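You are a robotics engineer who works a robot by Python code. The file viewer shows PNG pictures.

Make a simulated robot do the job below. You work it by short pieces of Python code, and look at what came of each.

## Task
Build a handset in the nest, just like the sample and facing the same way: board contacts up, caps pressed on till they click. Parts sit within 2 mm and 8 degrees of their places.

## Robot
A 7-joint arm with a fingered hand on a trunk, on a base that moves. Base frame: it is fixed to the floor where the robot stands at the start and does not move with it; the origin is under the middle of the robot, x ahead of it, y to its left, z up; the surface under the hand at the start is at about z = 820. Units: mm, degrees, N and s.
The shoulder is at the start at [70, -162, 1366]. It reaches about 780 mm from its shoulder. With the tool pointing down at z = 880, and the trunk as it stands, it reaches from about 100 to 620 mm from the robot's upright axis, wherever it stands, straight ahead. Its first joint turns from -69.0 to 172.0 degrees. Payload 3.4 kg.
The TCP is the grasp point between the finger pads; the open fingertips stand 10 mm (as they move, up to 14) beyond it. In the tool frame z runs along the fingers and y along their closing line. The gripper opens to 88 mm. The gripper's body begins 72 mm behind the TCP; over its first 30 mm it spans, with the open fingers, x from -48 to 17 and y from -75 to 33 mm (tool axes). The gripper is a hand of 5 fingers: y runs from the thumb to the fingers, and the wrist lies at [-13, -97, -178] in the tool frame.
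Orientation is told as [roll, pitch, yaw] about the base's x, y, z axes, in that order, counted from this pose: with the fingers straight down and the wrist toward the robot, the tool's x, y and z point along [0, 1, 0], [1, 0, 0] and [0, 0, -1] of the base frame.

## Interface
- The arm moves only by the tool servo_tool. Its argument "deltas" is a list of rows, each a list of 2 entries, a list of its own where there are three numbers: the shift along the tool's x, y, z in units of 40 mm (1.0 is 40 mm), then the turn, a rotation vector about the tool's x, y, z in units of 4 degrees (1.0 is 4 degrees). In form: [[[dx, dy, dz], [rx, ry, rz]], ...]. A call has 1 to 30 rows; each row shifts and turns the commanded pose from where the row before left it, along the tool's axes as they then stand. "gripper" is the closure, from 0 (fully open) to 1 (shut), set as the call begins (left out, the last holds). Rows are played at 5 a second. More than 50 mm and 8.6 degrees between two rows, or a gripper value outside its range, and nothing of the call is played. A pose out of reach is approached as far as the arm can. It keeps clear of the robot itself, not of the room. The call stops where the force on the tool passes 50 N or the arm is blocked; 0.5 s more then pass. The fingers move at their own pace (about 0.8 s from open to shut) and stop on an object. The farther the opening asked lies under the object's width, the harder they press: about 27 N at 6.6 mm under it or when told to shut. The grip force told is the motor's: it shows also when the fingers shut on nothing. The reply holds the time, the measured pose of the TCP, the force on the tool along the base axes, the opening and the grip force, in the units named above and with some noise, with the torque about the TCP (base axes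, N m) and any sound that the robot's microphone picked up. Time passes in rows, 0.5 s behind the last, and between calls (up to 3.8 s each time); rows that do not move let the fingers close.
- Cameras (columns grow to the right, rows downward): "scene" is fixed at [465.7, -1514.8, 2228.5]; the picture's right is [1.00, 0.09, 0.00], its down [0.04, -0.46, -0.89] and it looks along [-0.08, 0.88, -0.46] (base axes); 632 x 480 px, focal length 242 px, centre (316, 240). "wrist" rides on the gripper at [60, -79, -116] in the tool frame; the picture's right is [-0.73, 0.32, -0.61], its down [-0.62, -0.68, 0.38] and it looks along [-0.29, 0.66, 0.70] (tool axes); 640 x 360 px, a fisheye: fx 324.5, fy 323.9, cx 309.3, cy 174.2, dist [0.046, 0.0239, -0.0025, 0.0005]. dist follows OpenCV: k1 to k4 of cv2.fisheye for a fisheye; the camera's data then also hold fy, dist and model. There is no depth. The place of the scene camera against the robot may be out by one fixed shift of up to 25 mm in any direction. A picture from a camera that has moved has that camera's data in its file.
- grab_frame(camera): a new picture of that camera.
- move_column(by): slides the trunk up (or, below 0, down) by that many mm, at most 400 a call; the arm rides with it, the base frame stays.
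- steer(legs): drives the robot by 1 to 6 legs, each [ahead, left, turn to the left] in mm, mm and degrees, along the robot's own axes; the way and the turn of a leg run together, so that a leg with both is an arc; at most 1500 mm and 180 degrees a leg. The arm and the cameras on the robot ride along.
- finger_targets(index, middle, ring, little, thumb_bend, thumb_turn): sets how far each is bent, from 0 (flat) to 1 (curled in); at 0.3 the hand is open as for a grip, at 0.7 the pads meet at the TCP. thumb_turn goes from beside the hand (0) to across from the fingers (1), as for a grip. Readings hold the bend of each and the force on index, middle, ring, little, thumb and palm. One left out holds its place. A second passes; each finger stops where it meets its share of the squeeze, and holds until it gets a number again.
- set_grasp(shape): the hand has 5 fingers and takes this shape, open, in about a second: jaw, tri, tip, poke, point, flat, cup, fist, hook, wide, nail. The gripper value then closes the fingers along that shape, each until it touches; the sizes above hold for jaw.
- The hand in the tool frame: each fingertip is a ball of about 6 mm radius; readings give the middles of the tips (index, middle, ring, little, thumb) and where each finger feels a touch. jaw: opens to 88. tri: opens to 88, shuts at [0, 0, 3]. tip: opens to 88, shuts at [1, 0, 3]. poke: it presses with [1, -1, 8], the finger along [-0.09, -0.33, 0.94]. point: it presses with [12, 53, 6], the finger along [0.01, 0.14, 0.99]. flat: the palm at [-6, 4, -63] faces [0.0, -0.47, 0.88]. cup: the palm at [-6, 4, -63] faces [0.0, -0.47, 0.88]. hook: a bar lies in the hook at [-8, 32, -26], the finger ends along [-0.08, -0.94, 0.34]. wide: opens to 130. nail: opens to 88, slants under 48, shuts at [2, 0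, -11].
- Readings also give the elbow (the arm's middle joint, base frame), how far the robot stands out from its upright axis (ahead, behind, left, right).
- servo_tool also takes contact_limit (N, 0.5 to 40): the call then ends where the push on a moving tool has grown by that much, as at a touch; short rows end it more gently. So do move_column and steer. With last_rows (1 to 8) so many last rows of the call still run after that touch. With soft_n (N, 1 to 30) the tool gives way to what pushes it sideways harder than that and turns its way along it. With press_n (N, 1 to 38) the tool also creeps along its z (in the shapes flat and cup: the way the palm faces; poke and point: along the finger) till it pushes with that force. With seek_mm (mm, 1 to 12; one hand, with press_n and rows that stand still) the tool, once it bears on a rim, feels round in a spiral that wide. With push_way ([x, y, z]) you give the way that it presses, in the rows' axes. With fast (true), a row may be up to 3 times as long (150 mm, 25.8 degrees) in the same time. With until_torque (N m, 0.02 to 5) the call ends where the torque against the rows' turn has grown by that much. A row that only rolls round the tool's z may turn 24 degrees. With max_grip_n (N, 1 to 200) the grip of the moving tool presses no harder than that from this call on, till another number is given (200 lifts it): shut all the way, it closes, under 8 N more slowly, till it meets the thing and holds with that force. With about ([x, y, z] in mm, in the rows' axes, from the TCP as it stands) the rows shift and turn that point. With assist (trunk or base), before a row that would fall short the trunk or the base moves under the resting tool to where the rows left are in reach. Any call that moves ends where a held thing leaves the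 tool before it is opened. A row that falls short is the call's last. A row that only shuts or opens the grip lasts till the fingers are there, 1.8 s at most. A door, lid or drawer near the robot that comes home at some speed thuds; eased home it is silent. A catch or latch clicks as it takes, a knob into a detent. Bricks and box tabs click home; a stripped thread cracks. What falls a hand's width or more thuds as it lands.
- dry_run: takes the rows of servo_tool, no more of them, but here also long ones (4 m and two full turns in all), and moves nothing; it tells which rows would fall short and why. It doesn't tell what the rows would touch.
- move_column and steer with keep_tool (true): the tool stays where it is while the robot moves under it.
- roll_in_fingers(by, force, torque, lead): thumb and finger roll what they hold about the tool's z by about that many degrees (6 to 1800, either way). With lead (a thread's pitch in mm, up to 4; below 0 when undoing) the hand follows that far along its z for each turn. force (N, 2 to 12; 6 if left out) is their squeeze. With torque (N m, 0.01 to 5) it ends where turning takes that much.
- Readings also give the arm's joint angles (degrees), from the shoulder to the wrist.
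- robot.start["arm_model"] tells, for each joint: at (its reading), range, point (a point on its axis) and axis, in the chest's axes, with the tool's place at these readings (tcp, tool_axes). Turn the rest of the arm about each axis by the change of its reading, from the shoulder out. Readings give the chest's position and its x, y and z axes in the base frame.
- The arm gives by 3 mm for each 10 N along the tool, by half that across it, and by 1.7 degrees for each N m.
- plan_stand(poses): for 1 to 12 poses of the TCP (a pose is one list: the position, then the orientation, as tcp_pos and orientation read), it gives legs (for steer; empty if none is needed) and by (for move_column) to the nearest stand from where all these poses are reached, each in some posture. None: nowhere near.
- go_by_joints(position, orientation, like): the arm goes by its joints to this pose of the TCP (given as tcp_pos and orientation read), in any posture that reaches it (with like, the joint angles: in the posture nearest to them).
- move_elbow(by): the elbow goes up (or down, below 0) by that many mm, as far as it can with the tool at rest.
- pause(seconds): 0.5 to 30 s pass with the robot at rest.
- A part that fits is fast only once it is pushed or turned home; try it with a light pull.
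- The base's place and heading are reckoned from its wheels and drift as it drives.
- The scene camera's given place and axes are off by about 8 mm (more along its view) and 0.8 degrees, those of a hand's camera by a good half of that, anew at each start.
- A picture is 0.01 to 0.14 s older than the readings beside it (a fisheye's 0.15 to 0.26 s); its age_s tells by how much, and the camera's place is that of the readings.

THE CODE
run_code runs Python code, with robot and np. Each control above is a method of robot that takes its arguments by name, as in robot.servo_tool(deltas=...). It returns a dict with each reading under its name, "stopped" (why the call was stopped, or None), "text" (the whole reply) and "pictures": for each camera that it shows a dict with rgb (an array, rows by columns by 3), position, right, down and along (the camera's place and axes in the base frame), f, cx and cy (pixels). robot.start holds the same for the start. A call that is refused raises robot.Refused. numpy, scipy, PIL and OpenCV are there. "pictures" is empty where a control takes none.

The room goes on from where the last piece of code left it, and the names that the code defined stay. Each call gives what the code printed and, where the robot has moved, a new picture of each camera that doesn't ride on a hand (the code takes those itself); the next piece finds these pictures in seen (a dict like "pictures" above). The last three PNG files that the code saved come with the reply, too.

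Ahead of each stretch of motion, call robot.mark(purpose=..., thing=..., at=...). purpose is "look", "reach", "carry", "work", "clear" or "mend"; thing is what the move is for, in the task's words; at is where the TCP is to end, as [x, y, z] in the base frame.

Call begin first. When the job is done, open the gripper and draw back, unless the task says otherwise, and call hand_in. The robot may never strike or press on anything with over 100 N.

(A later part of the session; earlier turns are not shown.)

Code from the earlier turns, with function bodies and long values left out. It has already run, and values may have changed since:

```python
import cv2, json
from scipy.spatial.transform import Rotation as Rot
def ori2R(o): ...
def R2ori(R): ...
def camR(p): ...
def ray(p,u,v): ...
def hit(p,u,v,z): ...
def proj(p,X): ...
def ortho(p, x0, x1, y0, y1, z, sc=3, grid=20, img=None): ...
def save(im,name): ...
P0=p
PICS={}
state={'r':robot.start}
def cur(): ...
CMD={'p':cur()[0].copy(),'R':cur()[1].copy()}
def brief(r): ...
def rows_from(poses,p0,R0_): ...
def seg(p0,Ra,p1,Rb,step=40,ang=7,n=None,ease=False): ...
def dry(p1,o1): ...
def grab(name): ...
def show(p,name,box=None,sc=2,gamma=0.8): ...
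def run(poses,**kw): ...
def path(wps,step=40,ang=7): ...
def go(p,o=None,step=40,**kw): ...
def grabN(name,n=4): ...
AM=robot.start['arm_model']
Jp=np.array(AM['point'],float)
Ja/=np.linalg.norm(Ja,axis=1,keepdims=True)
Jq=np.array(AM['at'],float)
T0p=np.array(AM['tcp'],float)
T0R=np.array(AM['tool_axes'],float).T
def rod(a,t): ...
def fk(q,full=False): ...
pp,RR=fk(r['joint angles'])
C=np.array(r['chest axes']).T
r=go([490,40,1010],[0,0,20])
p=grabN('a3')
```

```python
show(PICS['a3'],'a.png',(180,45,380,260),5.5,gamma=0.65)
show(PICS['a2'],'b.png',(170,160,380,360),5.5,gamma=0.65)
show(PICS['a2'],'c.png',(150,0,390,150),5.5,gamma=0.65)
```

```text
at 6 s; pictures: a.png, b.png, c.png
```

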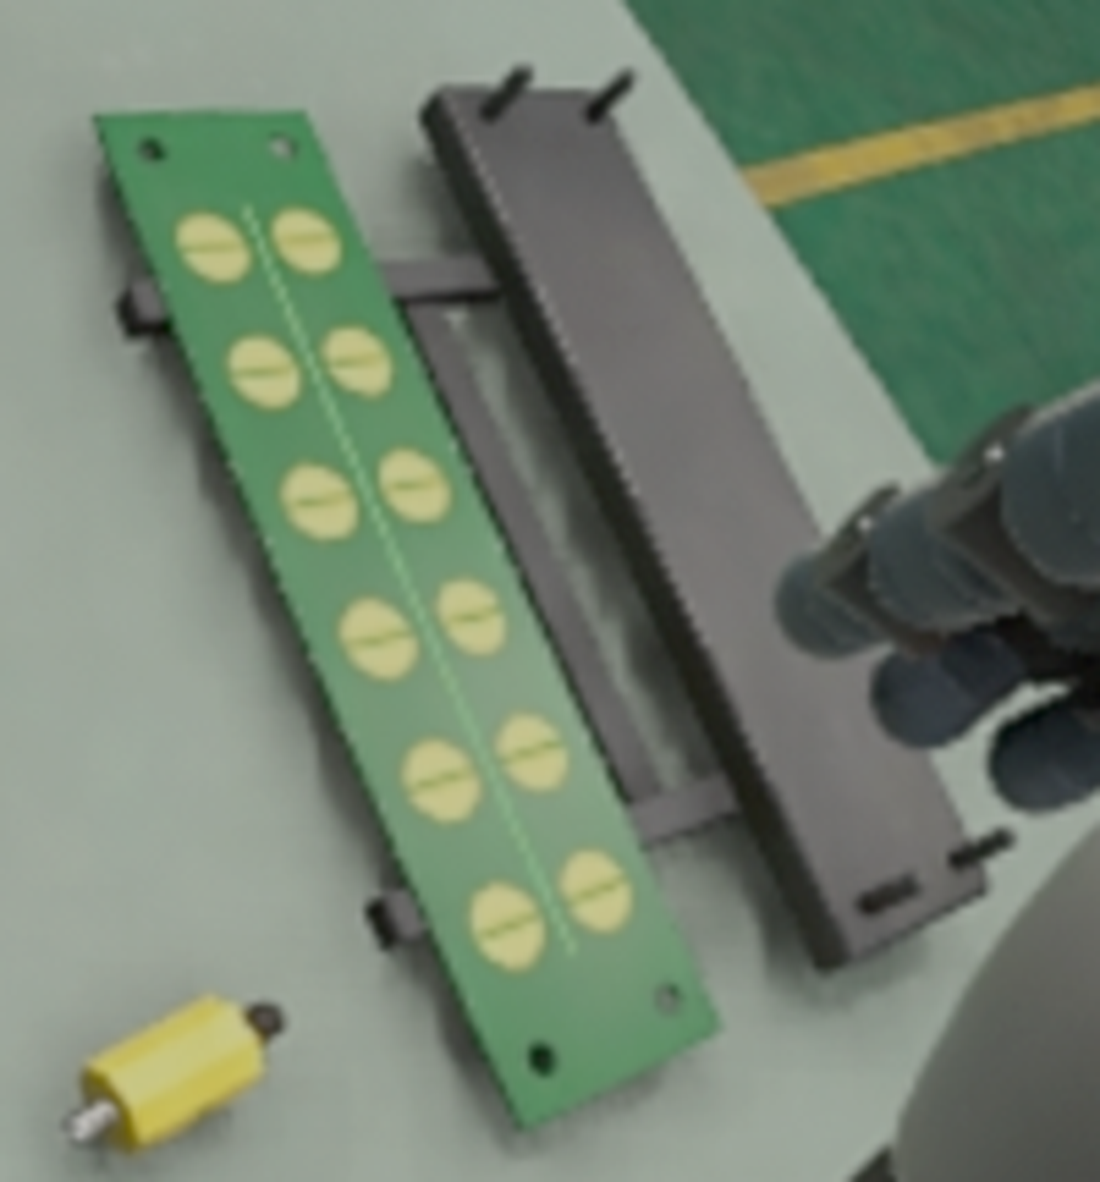

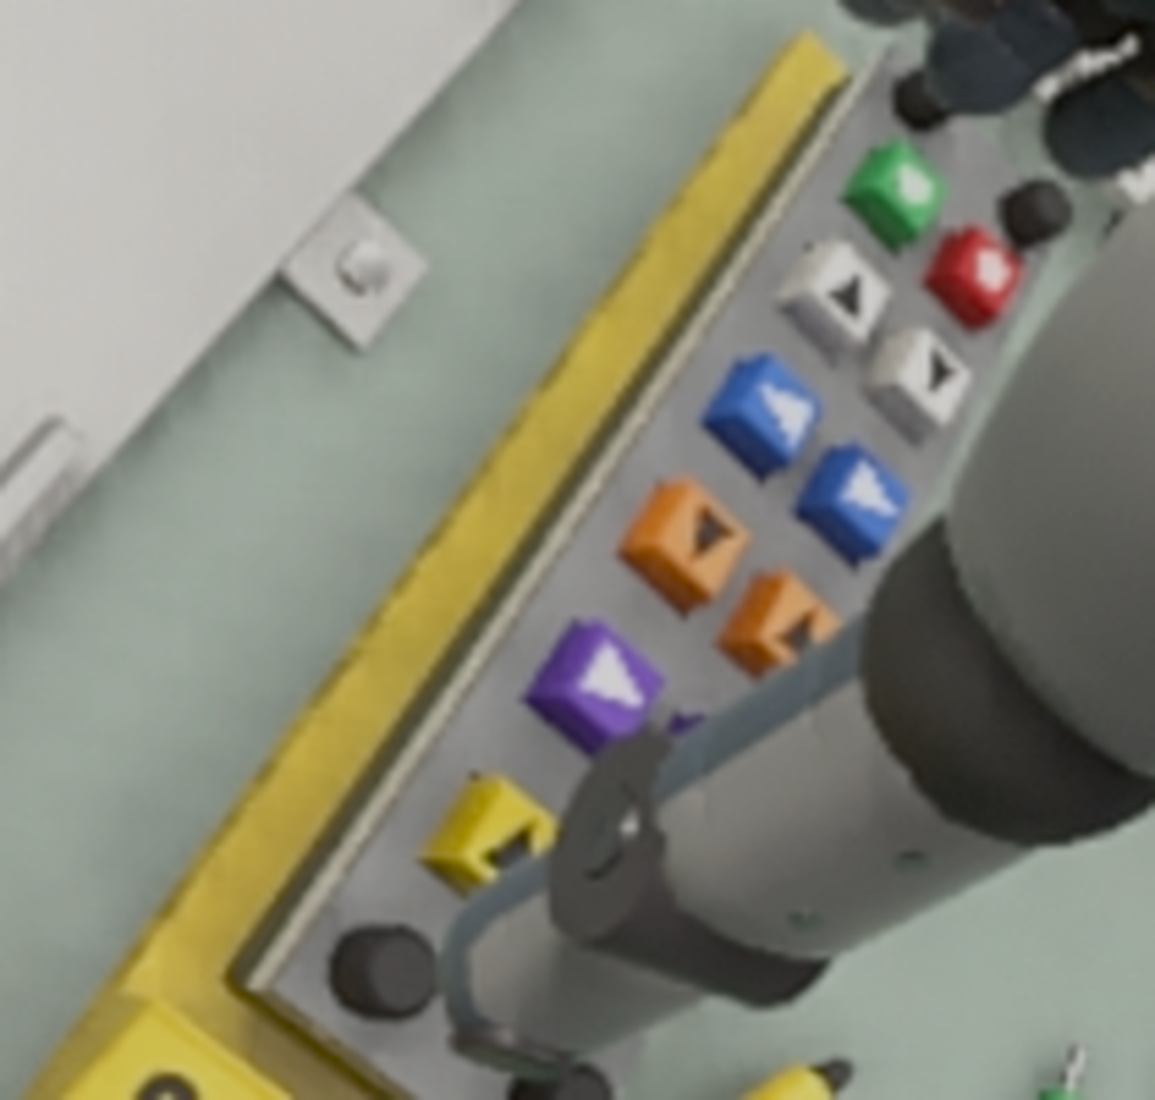

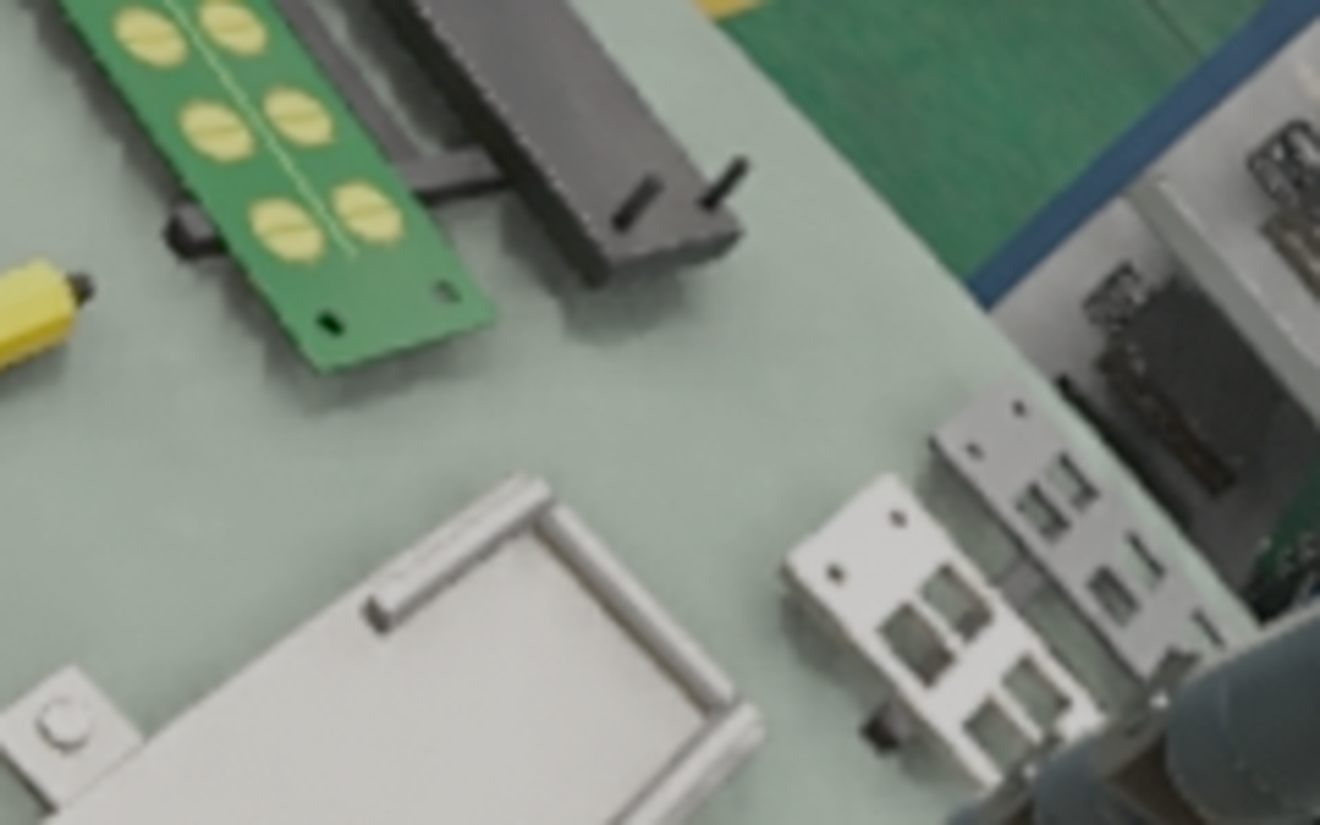

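```python
def zoom(p,name,box,sc,gamma=0.7,pts=None,lines=None,tick=10,ret=False):
    im=p['f32'] if 'f32' in p else p['rgb'].astype(np.float32)
    x0,y0,x1,y1=box
    W=int((x1-x0)*sc);H=int((y1-y0)*sc)
    U,V=np.meshgrid(x0+np.arange(W)/sc,y0+np.arange(H)/sc)
    o=cv2.remap(im,U.astype(np.float32),V.astype(np.float32),cv2.INTER_CUBIC)
    o=np.ascontiguousarray((255*np.clip(o/255.,0,1)**gamma).astype(np.uint8))
    for u in range(int(np.ceil(x0/tick))*tick,int(x1),tick):
        c=int((u-x0)*sc);cv2.line(o,(c,0),(c,6),(255,0,255),1);cv2.putText(o,str(u),(c-12,18),0,0.4,(255,0,255),1)
    for v in range(int(np.ceil(y0/tick))*tick,int(y1),tick):
        c=int((v-y0)*sc);cv2.line(o,(0,c),(6,c),(255,0,255),1);cv2.putText(o,str(v),(8,c+4),0,0.4,(255,0,255),1)
    if lines is not None:
        for L in lines:
            q=((np.asarray(L)-[x0,y0])*sc*16).astype(np.int32)
            cv2.polylines(o,[q],False,(255,40,40),1,cv2.LINE_AA,4)
    if pts is not None:
        for q in pts:
            c=((np.asarray(q)-[x0,y0])*sc).round().astype(int)
            cv2.drawMarker(o,tuple(map(int,c)),(0,255,255),cv2.MARKER_CROSS,9,1)
    if ret: return o
    save(o,name)
zoom(P0,'a.png',(230,175,360,300),9)
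zoom(P0,'b.png',(0,0,140,110),9)
```

```text
at 6 s; pictures: a.png, b.png
```

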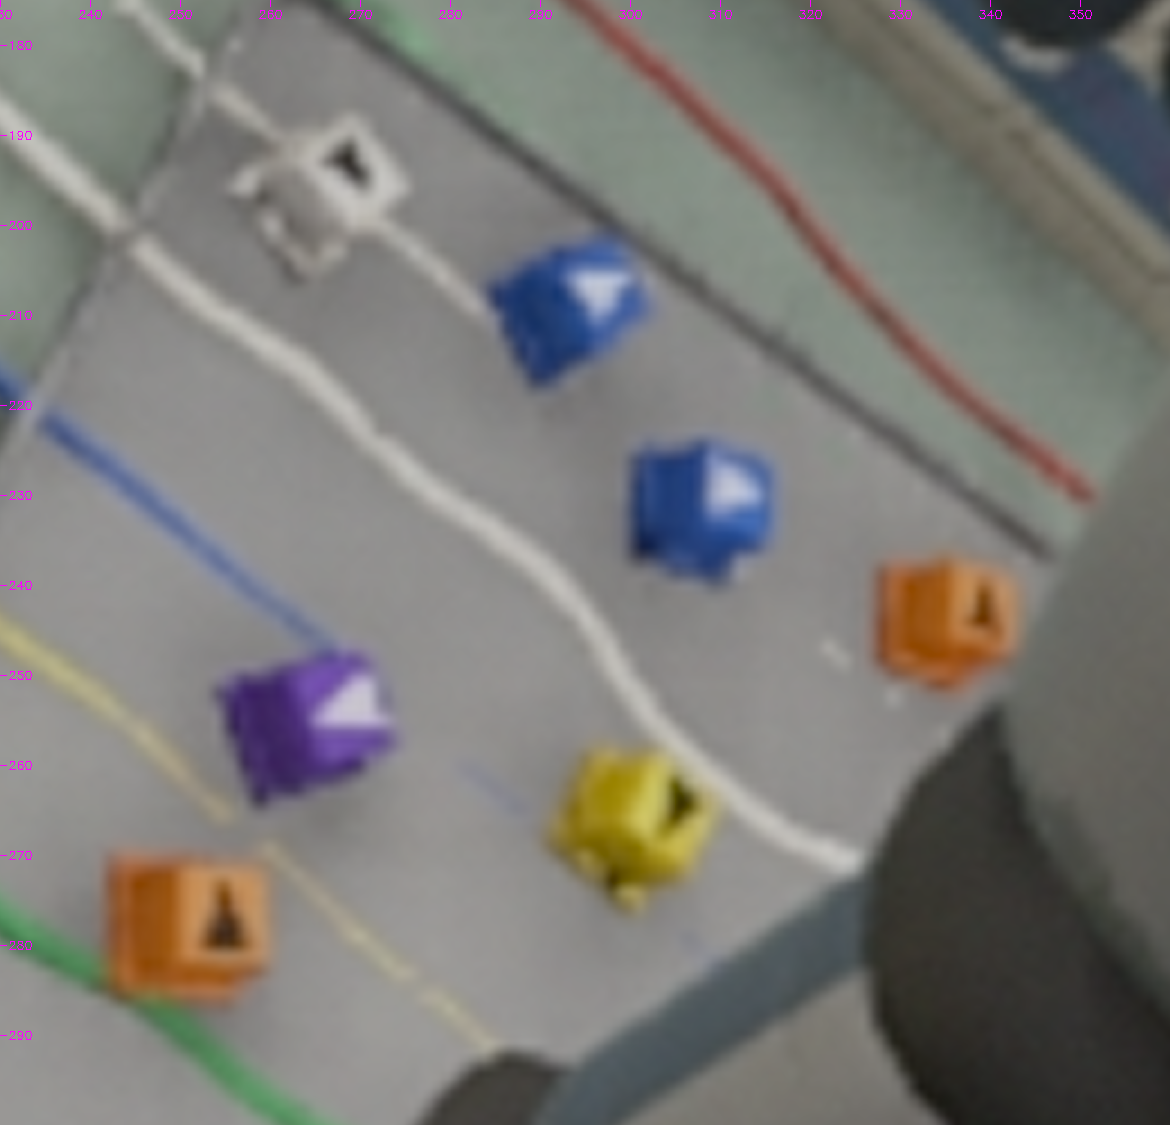

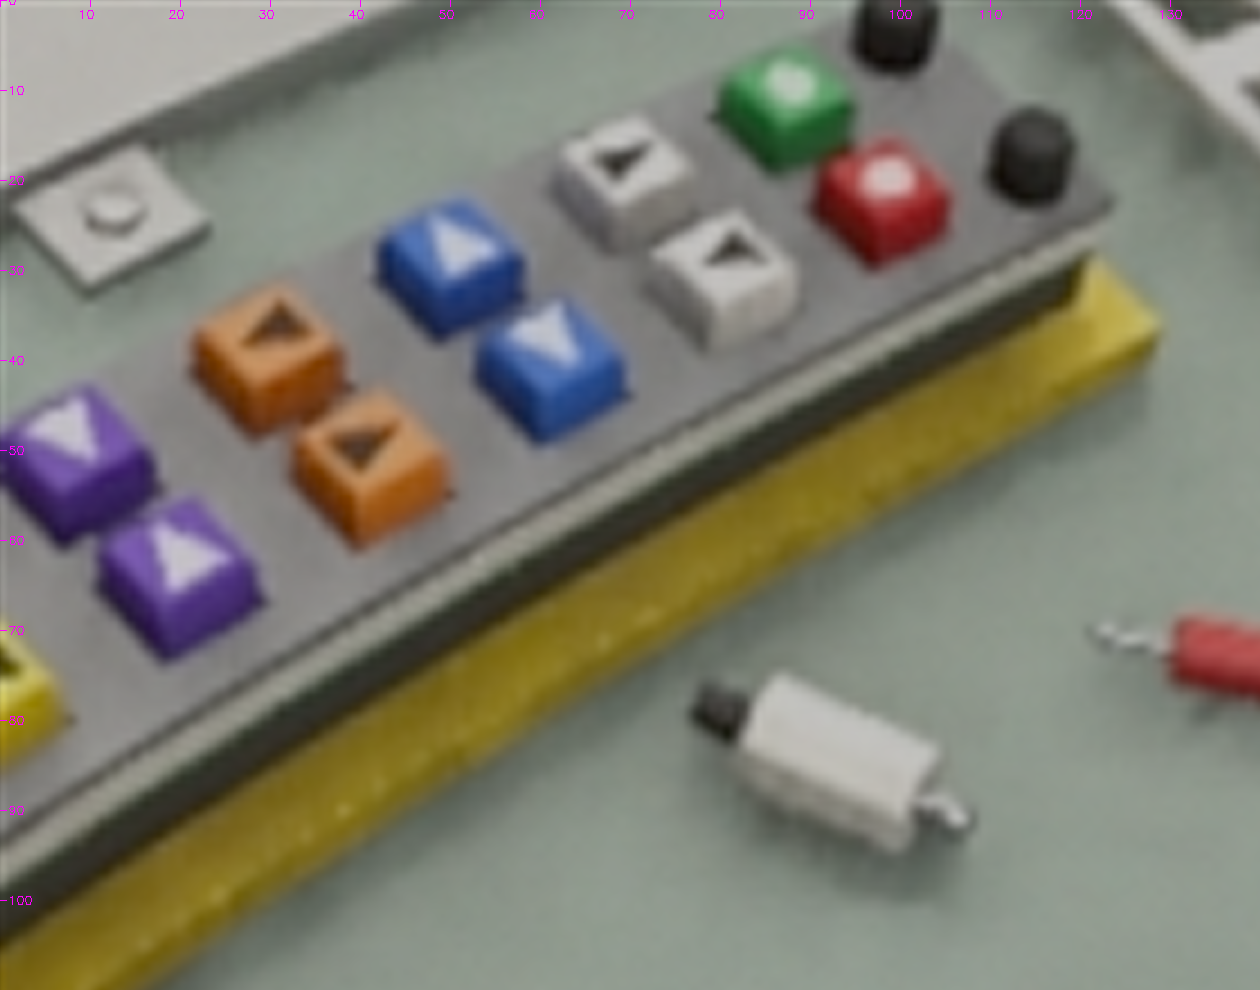

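```python
from scipy.optimize import least_squares
from scipy import ndimage as ndi
def fim(p): return p['f32'] if 'f32' in p else p['rgb'].astype(np.float32)
def blob(p,u,v,rad,kind,it=2,up=4):
    im=fim(p)
    for k in range(it):
        g=np.arange(-rad*up,rad*up+1)/up
        U,V=np.meshgrid(u+g,v+g)
        o=cv2.remap(im,U.astype(np.float32),V.astype(np.float32),cv2.INTER_CUBIC)
        if kind=='dark': s=-o.max(-1)
        elif kind=='white': s=o.min(-1)
        elif kind=='gold': s=o[...,0]-0.5*o[...,2]
        elif kind=='darkg': s=-o.mean(-1)
        rr=np.hypot(U-u,V-v)
        core=rr<=max(1.5,rad*0.45)
        hi=np.percentile(s[core],85); lo=np.median(s[(rr>rad*0.8)&(rr<=rad)])
        m=(s>(hi+lo)/2)&(rr<=rad)
        lab,n=ndi.label(m)
        if n==0: return None
        cnt=[((lab==i)&core).sum() for i in range(1,n+1)]
        m=ndi.binary_fill_holes(lab==1+int(np.argmax(cnt)))
        if kind=='gold':
            hull=cv2.convexHull(np.argwhere(m)[:,::-1].astype(np.int32)); mm=np.zeros(m.shape,np.uint8); cv2.fillConvexPoly(mm,hull,1); m=mm>0
        u,v=U[m].mean(),V[m].mean()
    return np.array([u,v])
OBS={} # (pic,name)->uv
def add(pic,name,u,v,rad=None,kind=None):
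    q=np.array([u,v],float) if kind is None else blob(PICS[pic],u,v,rad,kind)
    OBS[(pic,name)]=q
kk={'g':'white','r':'white','wL':'dark','wR':'dark','bL':'white','bR':'white','oL':'dark','oR':'dark','pL':'white','pR':'white','yL':'dark','yR':'dark'}
for n,(u,v) in dict(g=(88,9.3),r=(98.7,19.8),wL=(68.5,17.8),wR=(81.5,27.5),bL=(51,27),bR=(61,37),oL=(30.7,36.5),oR=(40.3,49.3),pL=(7.5,47),pR=(20.7,62.3)).items(): add('w0','s'+n,u,v,5,kk[n])
for n,(u,v) in dict(g=(224.5,78.5),r=(241.5,94.5),wL=(206.5,93.5),wR=(226.3,109),bL=(188.5,111),bR=(205,126.5),oL=(166,128.3),oR=(184.7,149.3),pL=(139,151.5),pR=(163.5,173.3),yL=(112,178.7),yR=(139,197.5)).items(): add('a1','s'+n,u,v,6,kk[n])
for n,(u,v) in dict(g=(335.3,193.5),r=(350,209),wL=(323.5,213),wR=(340,227.5),bL=(312.5,234.5),bR=(327.5,248.5),oL=(298.5,256.5),pL=(280,283)).items(): add('a2','s'+n,u,v,5,kk[n])
pads3=[(213,247),(307,241),(264,372),(358,362),(319,502),(415,485),(378,638),(471,617),(441,781),(531,752),(508,926),(596,891)]
for i,(u,v) in enumerate(pads3): add('a3','pad%d'%i,180+u/5.5-.5,45+v/5.5-.5,10,'gold')
for i,(u,v) in zip(range(6,12),[(151,37),(232,27),(217,132),(298,117),(288,231),(367,212)]): add('a2','pad%d'%i,150+u/5.5-.5,v/5.5-.5,9,'gold')
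ims=[]
for pic,box in [('w0',(0,0,300,130)),('a1',(0,0,380,330)),('a2',(0,0,380,330)),('a3',(0,40,380,360))]:
    pts=[q for (a,b),q in OBS.items() if a==pic]
    zoom(PICS[pic],pic+'.png',box,3.5,pts=pts)
```

```text
at 6 s; pictures: a1.png, a2.png, a3.png
```

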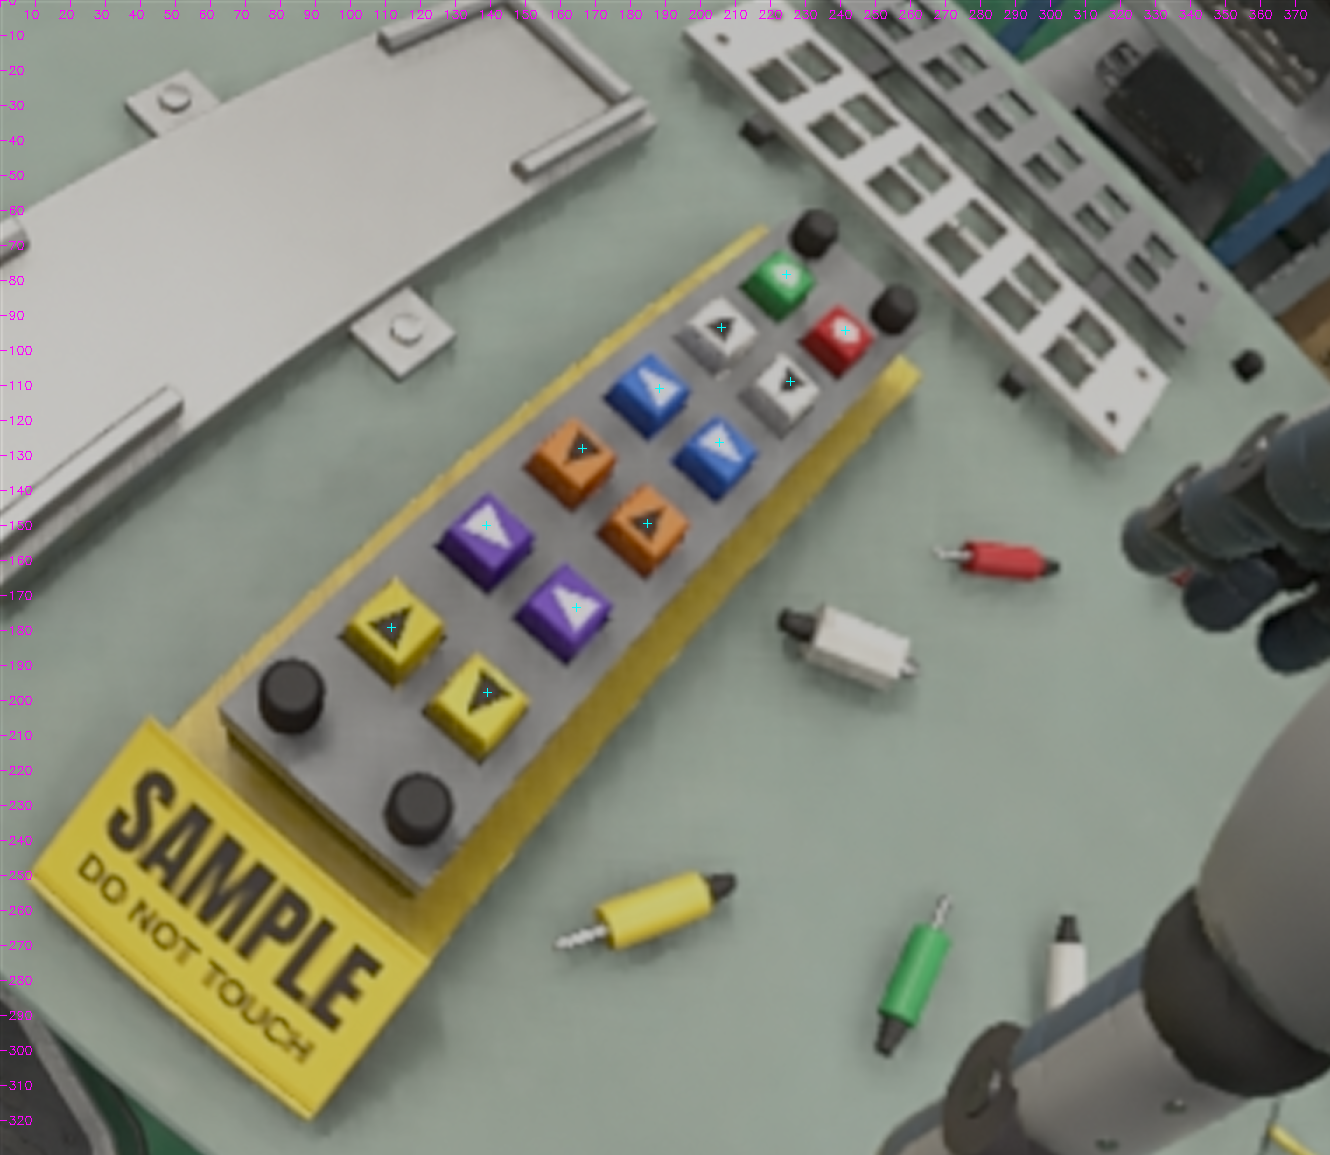

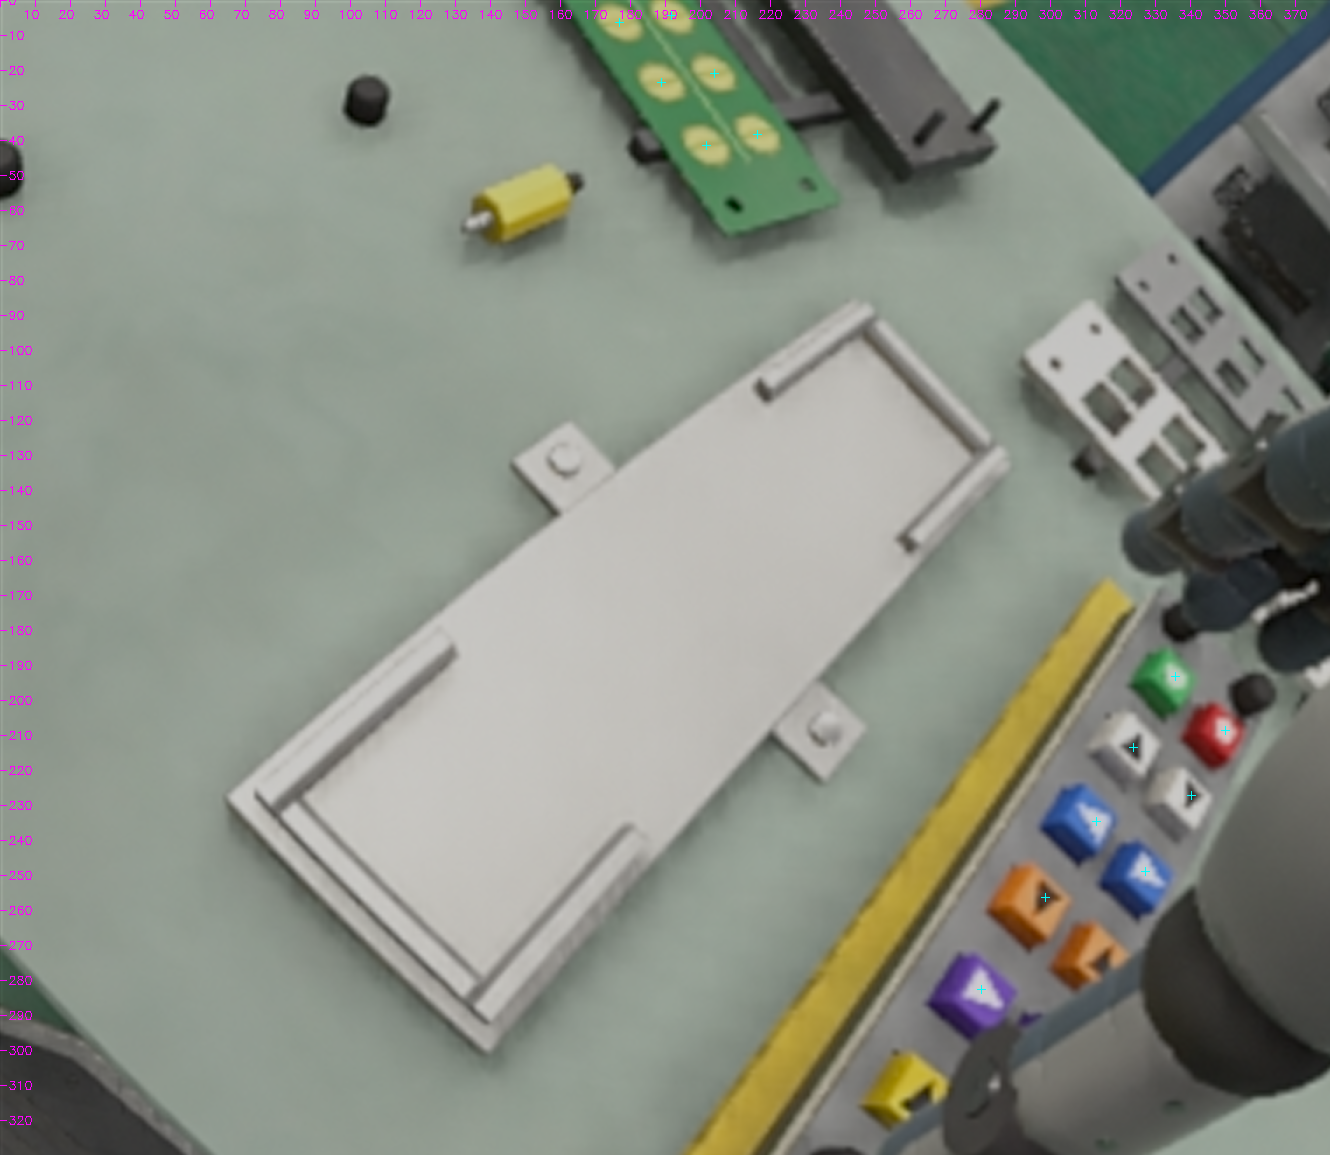

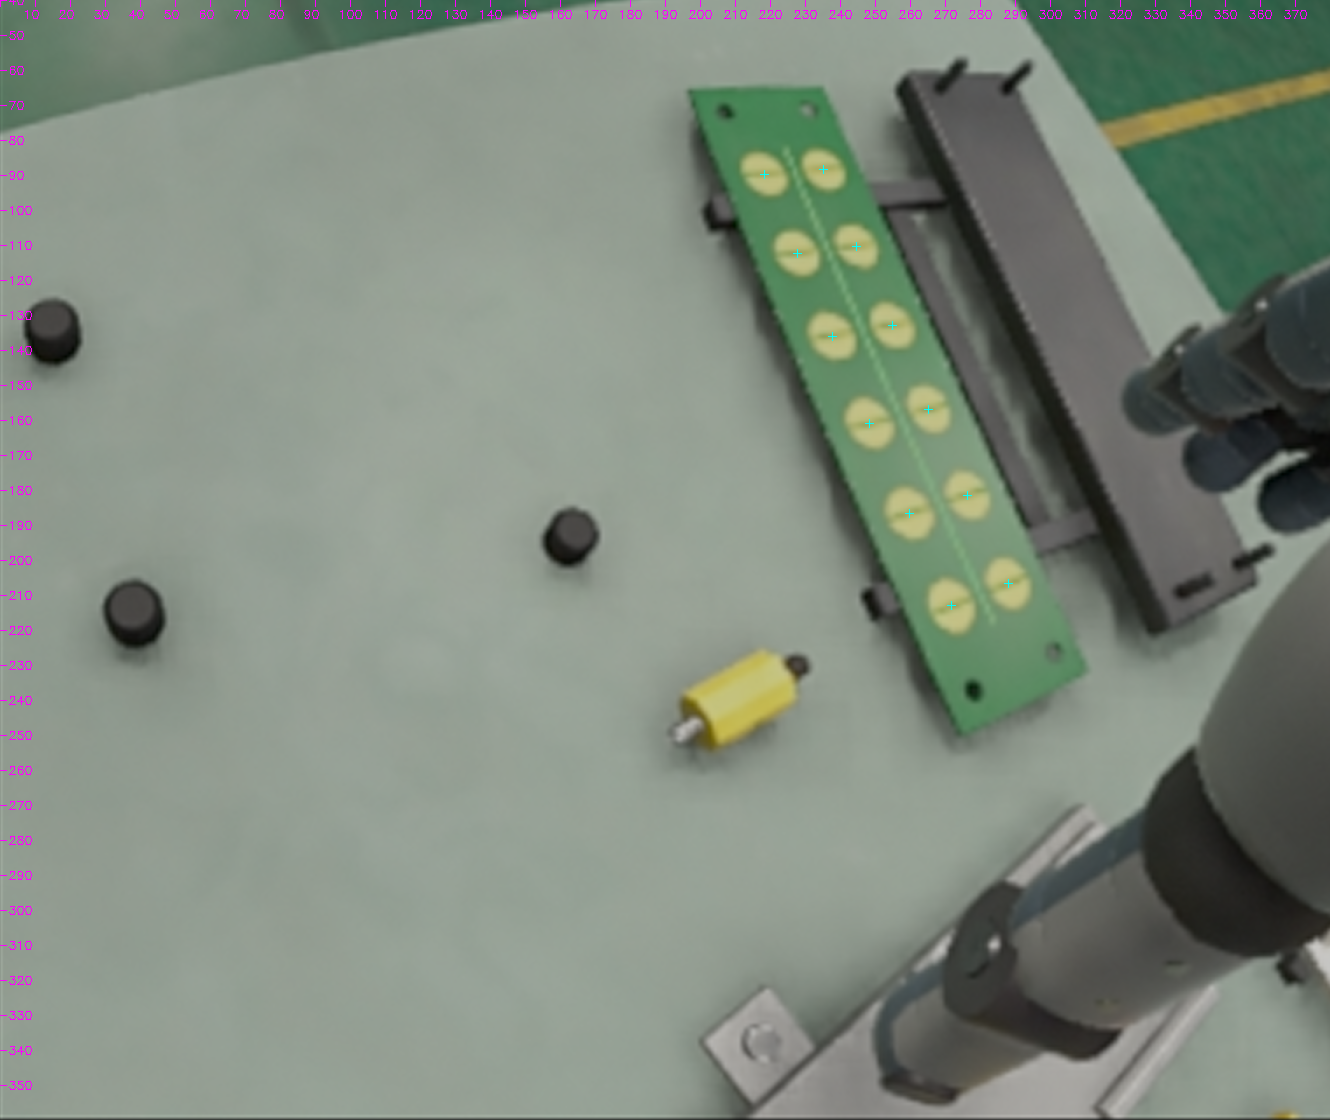

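```python
P0['tcp']=np.array(robot.start['tcp_pos']);P0['R']=ori2R(robot.start['orientation'])
for n,p in PICS.items():
    print(n,p['R'].T@(p['position']-p['tcp']),(p['R'].T@camR(p)).T.round(4).tolist())
f=3.5
add('a1','wh0',722/f,39/f,4,'darkg');add('a1','wh2',1111/f,416/f,4,'darkg');add('a1','wh3',1143/f,373/f,4,'darkg')
add('a1','gh2',1179/f,319/f,3,'darkg');add('a1','gh3',1202/f,286/f,3,'darkg')
add('a2','wh0',1055/f,363/f,4,'darkg');add('a2','wh1',1095/f,328/f,4,'darkg')
add('w0','wh2',902/5,236/5,4,'darkg');add('w0','wh3',969/5,200/5,4,'darkg');add('w0','gh2',1060/5,152/5,3,'darkg');add('w0','gh3',1117/5,122/5,3,'darkg')
add('a2','bh2',734/f,204/f,4,'darkg');add('a3','bh2',973/f,40+690/f,5,'darkg')
add('a2','bh3',807/f,184/f);add('a3','bh3',1054/f,40+651/f)
add('a1','boltL',175/f,95/f);add('a2','boltL',566/f,458/f);add('a3','boltL',763/f,40+1043/f)
add('a1','boltR',407/f,326/f);add('a2','boltR',826/f,728/f);add('w0','boltR',113/9,208/9)
add('a1','tabL0',124/f,103/f);add('a2','tabL0',511/f,462/f);add('a3','tabL0',701/f,40+1041/f)
add('a1','tabL1',186/f,70/f);add('a2','tabL1',570/f,421/f);add('a3','tabL1',767/f,40+986/f)
add('a1','tabR0',399/f,377/f);add('a2','tabR0',824/f,782/f);add('w0','tabR0',90/9,288/9)
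add('a1','tabR1',456/f,331/f);add('a2','tabR1',867/f,726/f);add('w0','tabR1',211/9,217/9)
add('a2','cap1',367/f,100/f,10,'darkg');add('a3','cap1',571/f,40+537/f,12,'darkg')
add('a1','cap4',1247/f,365/f,8,'darkg');add('w0','cap4',1179/5,217/5,8,'darkg')
MOUNT=np.zeros(6)  # rotvec(deg, cam axes), shift (cam axes)
def cal(p,m=None,d=None):
    m=MOUNT if m is None else m
    q=dict(p); C=camR(p); U_,_,Vt=np.linalg.svd(C); C=U_@Vt
    C2=C@Rot.from_rotvec(m[:3],degrees=True).as_matrix(); pos=p['position']+C@m[3:6]
    if d is not None:
        Rd=Rot.from_rotvec(d[:3],degrees=True).as_matrix(); C2=Rd@C2; pos=p['tcp']+Rd@(pos-p['tcp'])+d[3:]
    q['right'],q['down'],q['along']=C2.T; q['position']=pos
    return q
def tri(obs):
    A=np.zeros((3,3));b=np.zeros(3)
    for p,uv in obs:
        d=ray(p,uv[0],uv[1]);M=np.eye(3)-np.outer(d,d);A+=M;b+=M@p['position']
    return np.linalg.solve(A,b)
def BA(sp=0.15,sr=0.04,su=0.3):
    names=sorted({b for a,b in OBS}); names=[n for n in names if sum(1 for a,b in OBS if b==n)>1]
    pics=sorted({a for a,b in OBS})
    X0=np.array([tri([(cal(PICS[a]),q) for (a,b),q in OBS.items() if b==n]) for n in names])
    idx={a:([names.index(b) for (aa,b) in OBS if aa==a and b in names],np.array([q for (aa,b),q in OBS.items() if aa==a and b in names])) for a in pics}
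    def res(x):
        m=x[:6];D=x[6:6+6*len(pics)].reshape(-1,6);X=x[6+6*len(pics):].reshape(-1,3)
        out=[m[:3]/0.4,m[3:]/3.,(D[:,:3]/sr).ravel(),(D[:,3:]/sp).ravel()]
        for i,a in enumerate(pics):
            out.append(((proj(cal(PICS[a],m,D[i]),X[idx[a][0]])-idx[a][1])/su).ravel())
        return np.concatenate(out)
    s=least_squares(res,np.r_[MOUNT,np.zeros(6*len(pics)),X0.ravel()],loss='soft_l1')
    cov=np.linalg.inv(s.jac.T@s.jac)
    print('mount',s.x[:6].round(2),'sd',np.sqrt(np.diag(cov))[:6].round(2),'cost',s.cost,len(s.fun)-len(s.x))
    print(dict(zip(pics,s.x[6:6+6*len(pics)].reshape(-1,6).round(2).tolist())))
    return s.x[:6],dict(zip(names,s.x[6+6*len(pics):].reshape(-1,3)))
np.set_printoptions(suppress=True,linewidth=160)
m,PT=BA()
for n,x in PT.items(): print(n,x.round(1))
```

```text
w0 [  59.16553972  -79.7026786  -115.79417918] [[-0.7239, 0.3238, -0.6091], [-0.6256, -0.6802, 0.3819], [-0.2907, 0.6576, 0.695]]
a1 [  59.1221537  -78.5054714 -113.2943154] [[-0.7246, 0.3236, -0.6086], [-0.6259, -0.6787, 0.3841], [-0.2887, 0.6593, 0.6944]]
a2 [  59.54865345  -78.78445322 -114.2041059 ] [[-0.7261, 0.3221, -0.6073], [-0.6227, -0.6824, 0.3827], [-0.2912, 0.6561, 0.6962]]
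a3 [  58.52640694  -79.42432458 -116.24683374] [[-0.7269, 0.3241, -0.6055], [-0.6237, -0.6807, 0.3843], [-0.2877, 0.6569, 0.697]]
mount [-0.18 -0.13  0.22  1.26 -1.9   4.37] sd [0.27 0.24 0.07 3.08 2.41 5.41] cost 22.532836314092503 59
{'a1': [0.05, -0.0, -0.0, 0.3, 0.15, 0.08], 'a2': [-0.04, -0.0, -0.04, -0.13, -0.8, -0.01], 'a3': [0.02, -0.0, 0.0, 0.02, 0.07, -0.03], 'w0': [-0.02, 0.01, 0.03, -0.06, -0.02, -0.03]}
bh2 [595.9  15.5 837.4]
bh3 [631.2   7.1 837.2]
boltL [478.4 -17.3 833.8]
boltR [ 473.2 -123.8  830.5]
cap1 [520.5 118.3 831. ]
cap4 [ 758.3 -373.5  826.8]
gh2 [ 730.2 -327.6  836.6]
gh3 [ 766.4 -330.4  836.4]
pad10 [607.9  40.1 837.8]
pad11 [631.9  34.2 837.5]
pad6 [623.2 101.7 837.8]
pad7 [647.6  95.8 837.4]
pad8 [615.9  71.  837.4]
pad9 [639.7  64.9 837.5]
sbL [ 485.  -195.3  869.1]
sbR [ 483.6 -216.9  869. ]
sg [ 549.1 -197.6  869.2]
soL [ 454.6 -191.8  869.3]
soR [ 449.5 -216.7  869.2]
spL [ 421.2 -188.   869.3]
spR [ 418.9 -216.8  869.9]
sr [ 547.5 -222.5  868.9]
swL [ 515.5 -195.6  868.9]
swR [ 517.  -220.6  869. ]
tabL0 [467.4  -7.  829.2]
tabL1 [490.4  -8.3 830. ]
tabR0 [ 461.2 -133.1  827.1]
tabR1 [ 484.6 -133.7  828.1]
wh0 [ 657.3 -107.1  839. ]
wh2 [ 641.3 -320.6  838. ]
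wh3 [ 676.7 -323.5  838.2]
at 6 s; pictures: none, as the robot has not moved
```

```python
for i in range(6):
    w=robot.grab_frame(camera='wrist'); q=w['pictures']['wrist']; print(q['position'],q['right'],q['down'],q['along'],q['age_s'],w['taken'] if i==0 else '', w['text'] if i==0 else '', np.abs(q['rgb'].astype(float)-PICS['a3']['f32']).mean())
print(PICS['a3']['position'])
```

```text
[ 394.1   68.2 1123.5] [ 0.5501 -0.5705  0.6099] [-0.4265 -0.8198 -0.3822] [ 0.718  -0.0499 -0.6943] 0.176  taken 2.2419010416666665
[ 394.1   68.2 1123.5] [ 0.5501 -0.5705  0.6099] [-0.4265 -0.8198 -0.3822] [ 0.718  -0.0499 -0.6943] 0.176   3.2585438368055555
[ 394.1   68.2 1123.5] [ 0.5501 -0.5705  0.6099] [-0.4265 -0.8198 -0.3822] [ 0.718  -0.0499 -0.6943] 0.176   1.9637377025462963
[ 394.1   68.2 1123.5] [ 0.5501 -0.5705  0.6099] [-0.4265 -0.8198 -0.3822] [ 0.718  -0.0499 -0.6943] 0.176   0.7812405960648148
[ 394.1   68.2 1123.5] [ 0.5501 -0.5705  0.6099] [-0.4265 -0.8198 -0.3822] [ 0.718  -0.0499 -0.6943] 0.176   6.114607928240741
[ 394.1   68.2 1123.5] [ 0.5501 -0.5705  0.6099] [-0.4265 -0.8198 -0.3822] [ 0.718  -0.0499 -0.6943] 0.176   2.1920970775462965
[ 394.1   68.2 1123.5]
at 6 s; pictures: none, as the robot has not moved
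```

```python
for i in range(4):
    r=robot.pause(seconds=0.5); state['r']=r
    q=robot.grab_frame(camera='wrist')['pictures']['wrist']
    R=ori2R(r['orientation'])
    print(r['tcp_pos'],r['orientation'],q['position'],q['along'],q['age_s'],(R.T@(q['position']-r['tcp_pos'])).round(1),r['joint angles'],r['chest position'],r['force'])
print(CMD['p'])
p=grabN('a3b')
for i in (0,5,11):
    u=OBS[('a3','pad%d'%i)]; print(u,blob(p,u[0],u[1],10,'gold'))
```

```text
[489.1, 39.6, 1007.7] [-0.3, 0.0, 19.9] [ 394.2   68.2 1123.4] [ 0.7179 -0.05   -0.6944] 0.186 [  58.6  -79.5 -116. ] [75.0, 20.5, -107.8, 101.0, 31.5, -60.7, 82.7] [1.3, -1.7, 1366.2] [0.1, 0.0, 0.4]
[489.1, 39.6, 1007.7] [-0.3, 0.0, 19.9] [ 394.2   68.2 1123.5] [ 0.718  -0.05   -0.6943] 0.196 [  58.6  -79.5 -116.1] [75.0, 20.5, -107.8, 101.0, 31.5, -60.7, 82.7] [1.3, -1.7, 1366.2] [-0.2, 0.8, -0.4]
[489.1, 39.7, 1007.7] [-0.2, 0.0, 19.9] [ 394.2   68.3 1123.5] [ 0.718  -0.0499 -0.6943] 0.173 [  58.8  -79.5 -116. ] [75.0, 20.5, -107.8, 101.0, 31.5, -60.7, 82.7] [1.3, -1.7, 1366.2] [-0.5, 0.8, -0.6]
[489.1, 39.7, 1007.7] [-0.1, 0.0, 19.9] [ 394.2   68.3 1123.5] [ 0.718  -0.05   -0.6943] 0.182 [  59.   -79.5 -115.9] [75.0, 20.5, -107.8, 101.0, 31.5, -60.7, 82.7] [1.3, -1.7, 1366.2] [0.7, 0.8, -0.2]
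[ 490.   40. 1010.]
[218.35795927  89.61161585] [218.34553116  88.60489942]
[254.80569282 132.95388016] [254.81217673 131.84906892]
[287.90137796 206.49325388] [287.86729592 205.27471026]
at 8 s; pictures: scene
```

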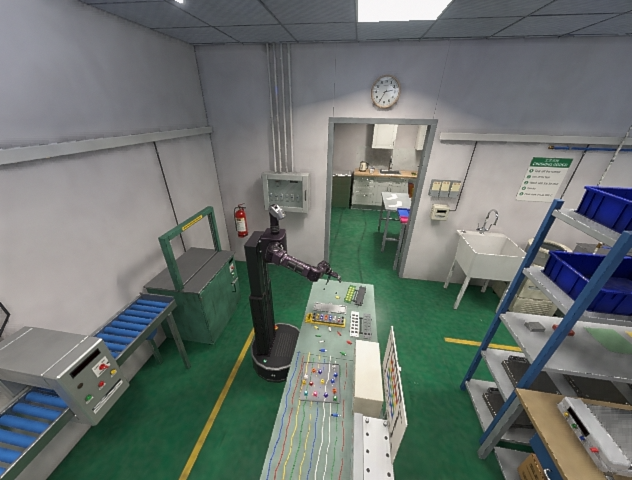

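```python
# replace lagged a3 observations by the settled picture
for (a,b),q in list(OBS.items()):
    if a=='a3':
        del OBS[(a,b)]
        if b.startswith('pad'): OBS[('a3b',b)]=blob(PICS['a3b'],q[0],q[1]-1,10,'gold')
        elif b=='cap1': OBS[('a3b',b)]=blob(PICS['a3b'],q[0],q[1]-1,12,'darkg')
        else: OBS[('a3b',b)]=q+[0,-1.2]
def gam(im,g=0.7): return (255*np.clip(im/255.,0,1)**g).astype(np.uint8)
def orth(p,name,x0,x1,y0,y1,z,sc=4,grid=10,g=0.7,pts=None,lines=None,ret=False):
    im=ortho(p,x0,x1,y0,y1,z,sc,grid,img=gam(fim(p),g))
    def px(X): X=np.asarray(X,float); return np.stack([(y1-X[...,1])*sc,(x1-X[...,0])*sc],-1)
    if lines is not None:
        for L in lines: cv2.polylines(im,[(px(L)*16).astype(np.int32)],False,(255,40,40),1,cv2.LINE_AA,4)
    if pts is not None:
        for q in pts: cv2.drawMarker(im,tuple(map(int,px(q).round())),(0,255,255),cv2.MARKER_CROSS,9,1)
    if ret: return im
    save(im,name)
orth(PICS['a3b'],'a.png',560,800,-30,250,838,4.5,20)
orth(PICS['a2'],'b.png',330,630,-150,10,832,4,20)
zoom(PICS['a3b'],'c.png',(240,45,380,235),6)
```

```text
at 8 s; pictures: a.png, b.png, c.png
```

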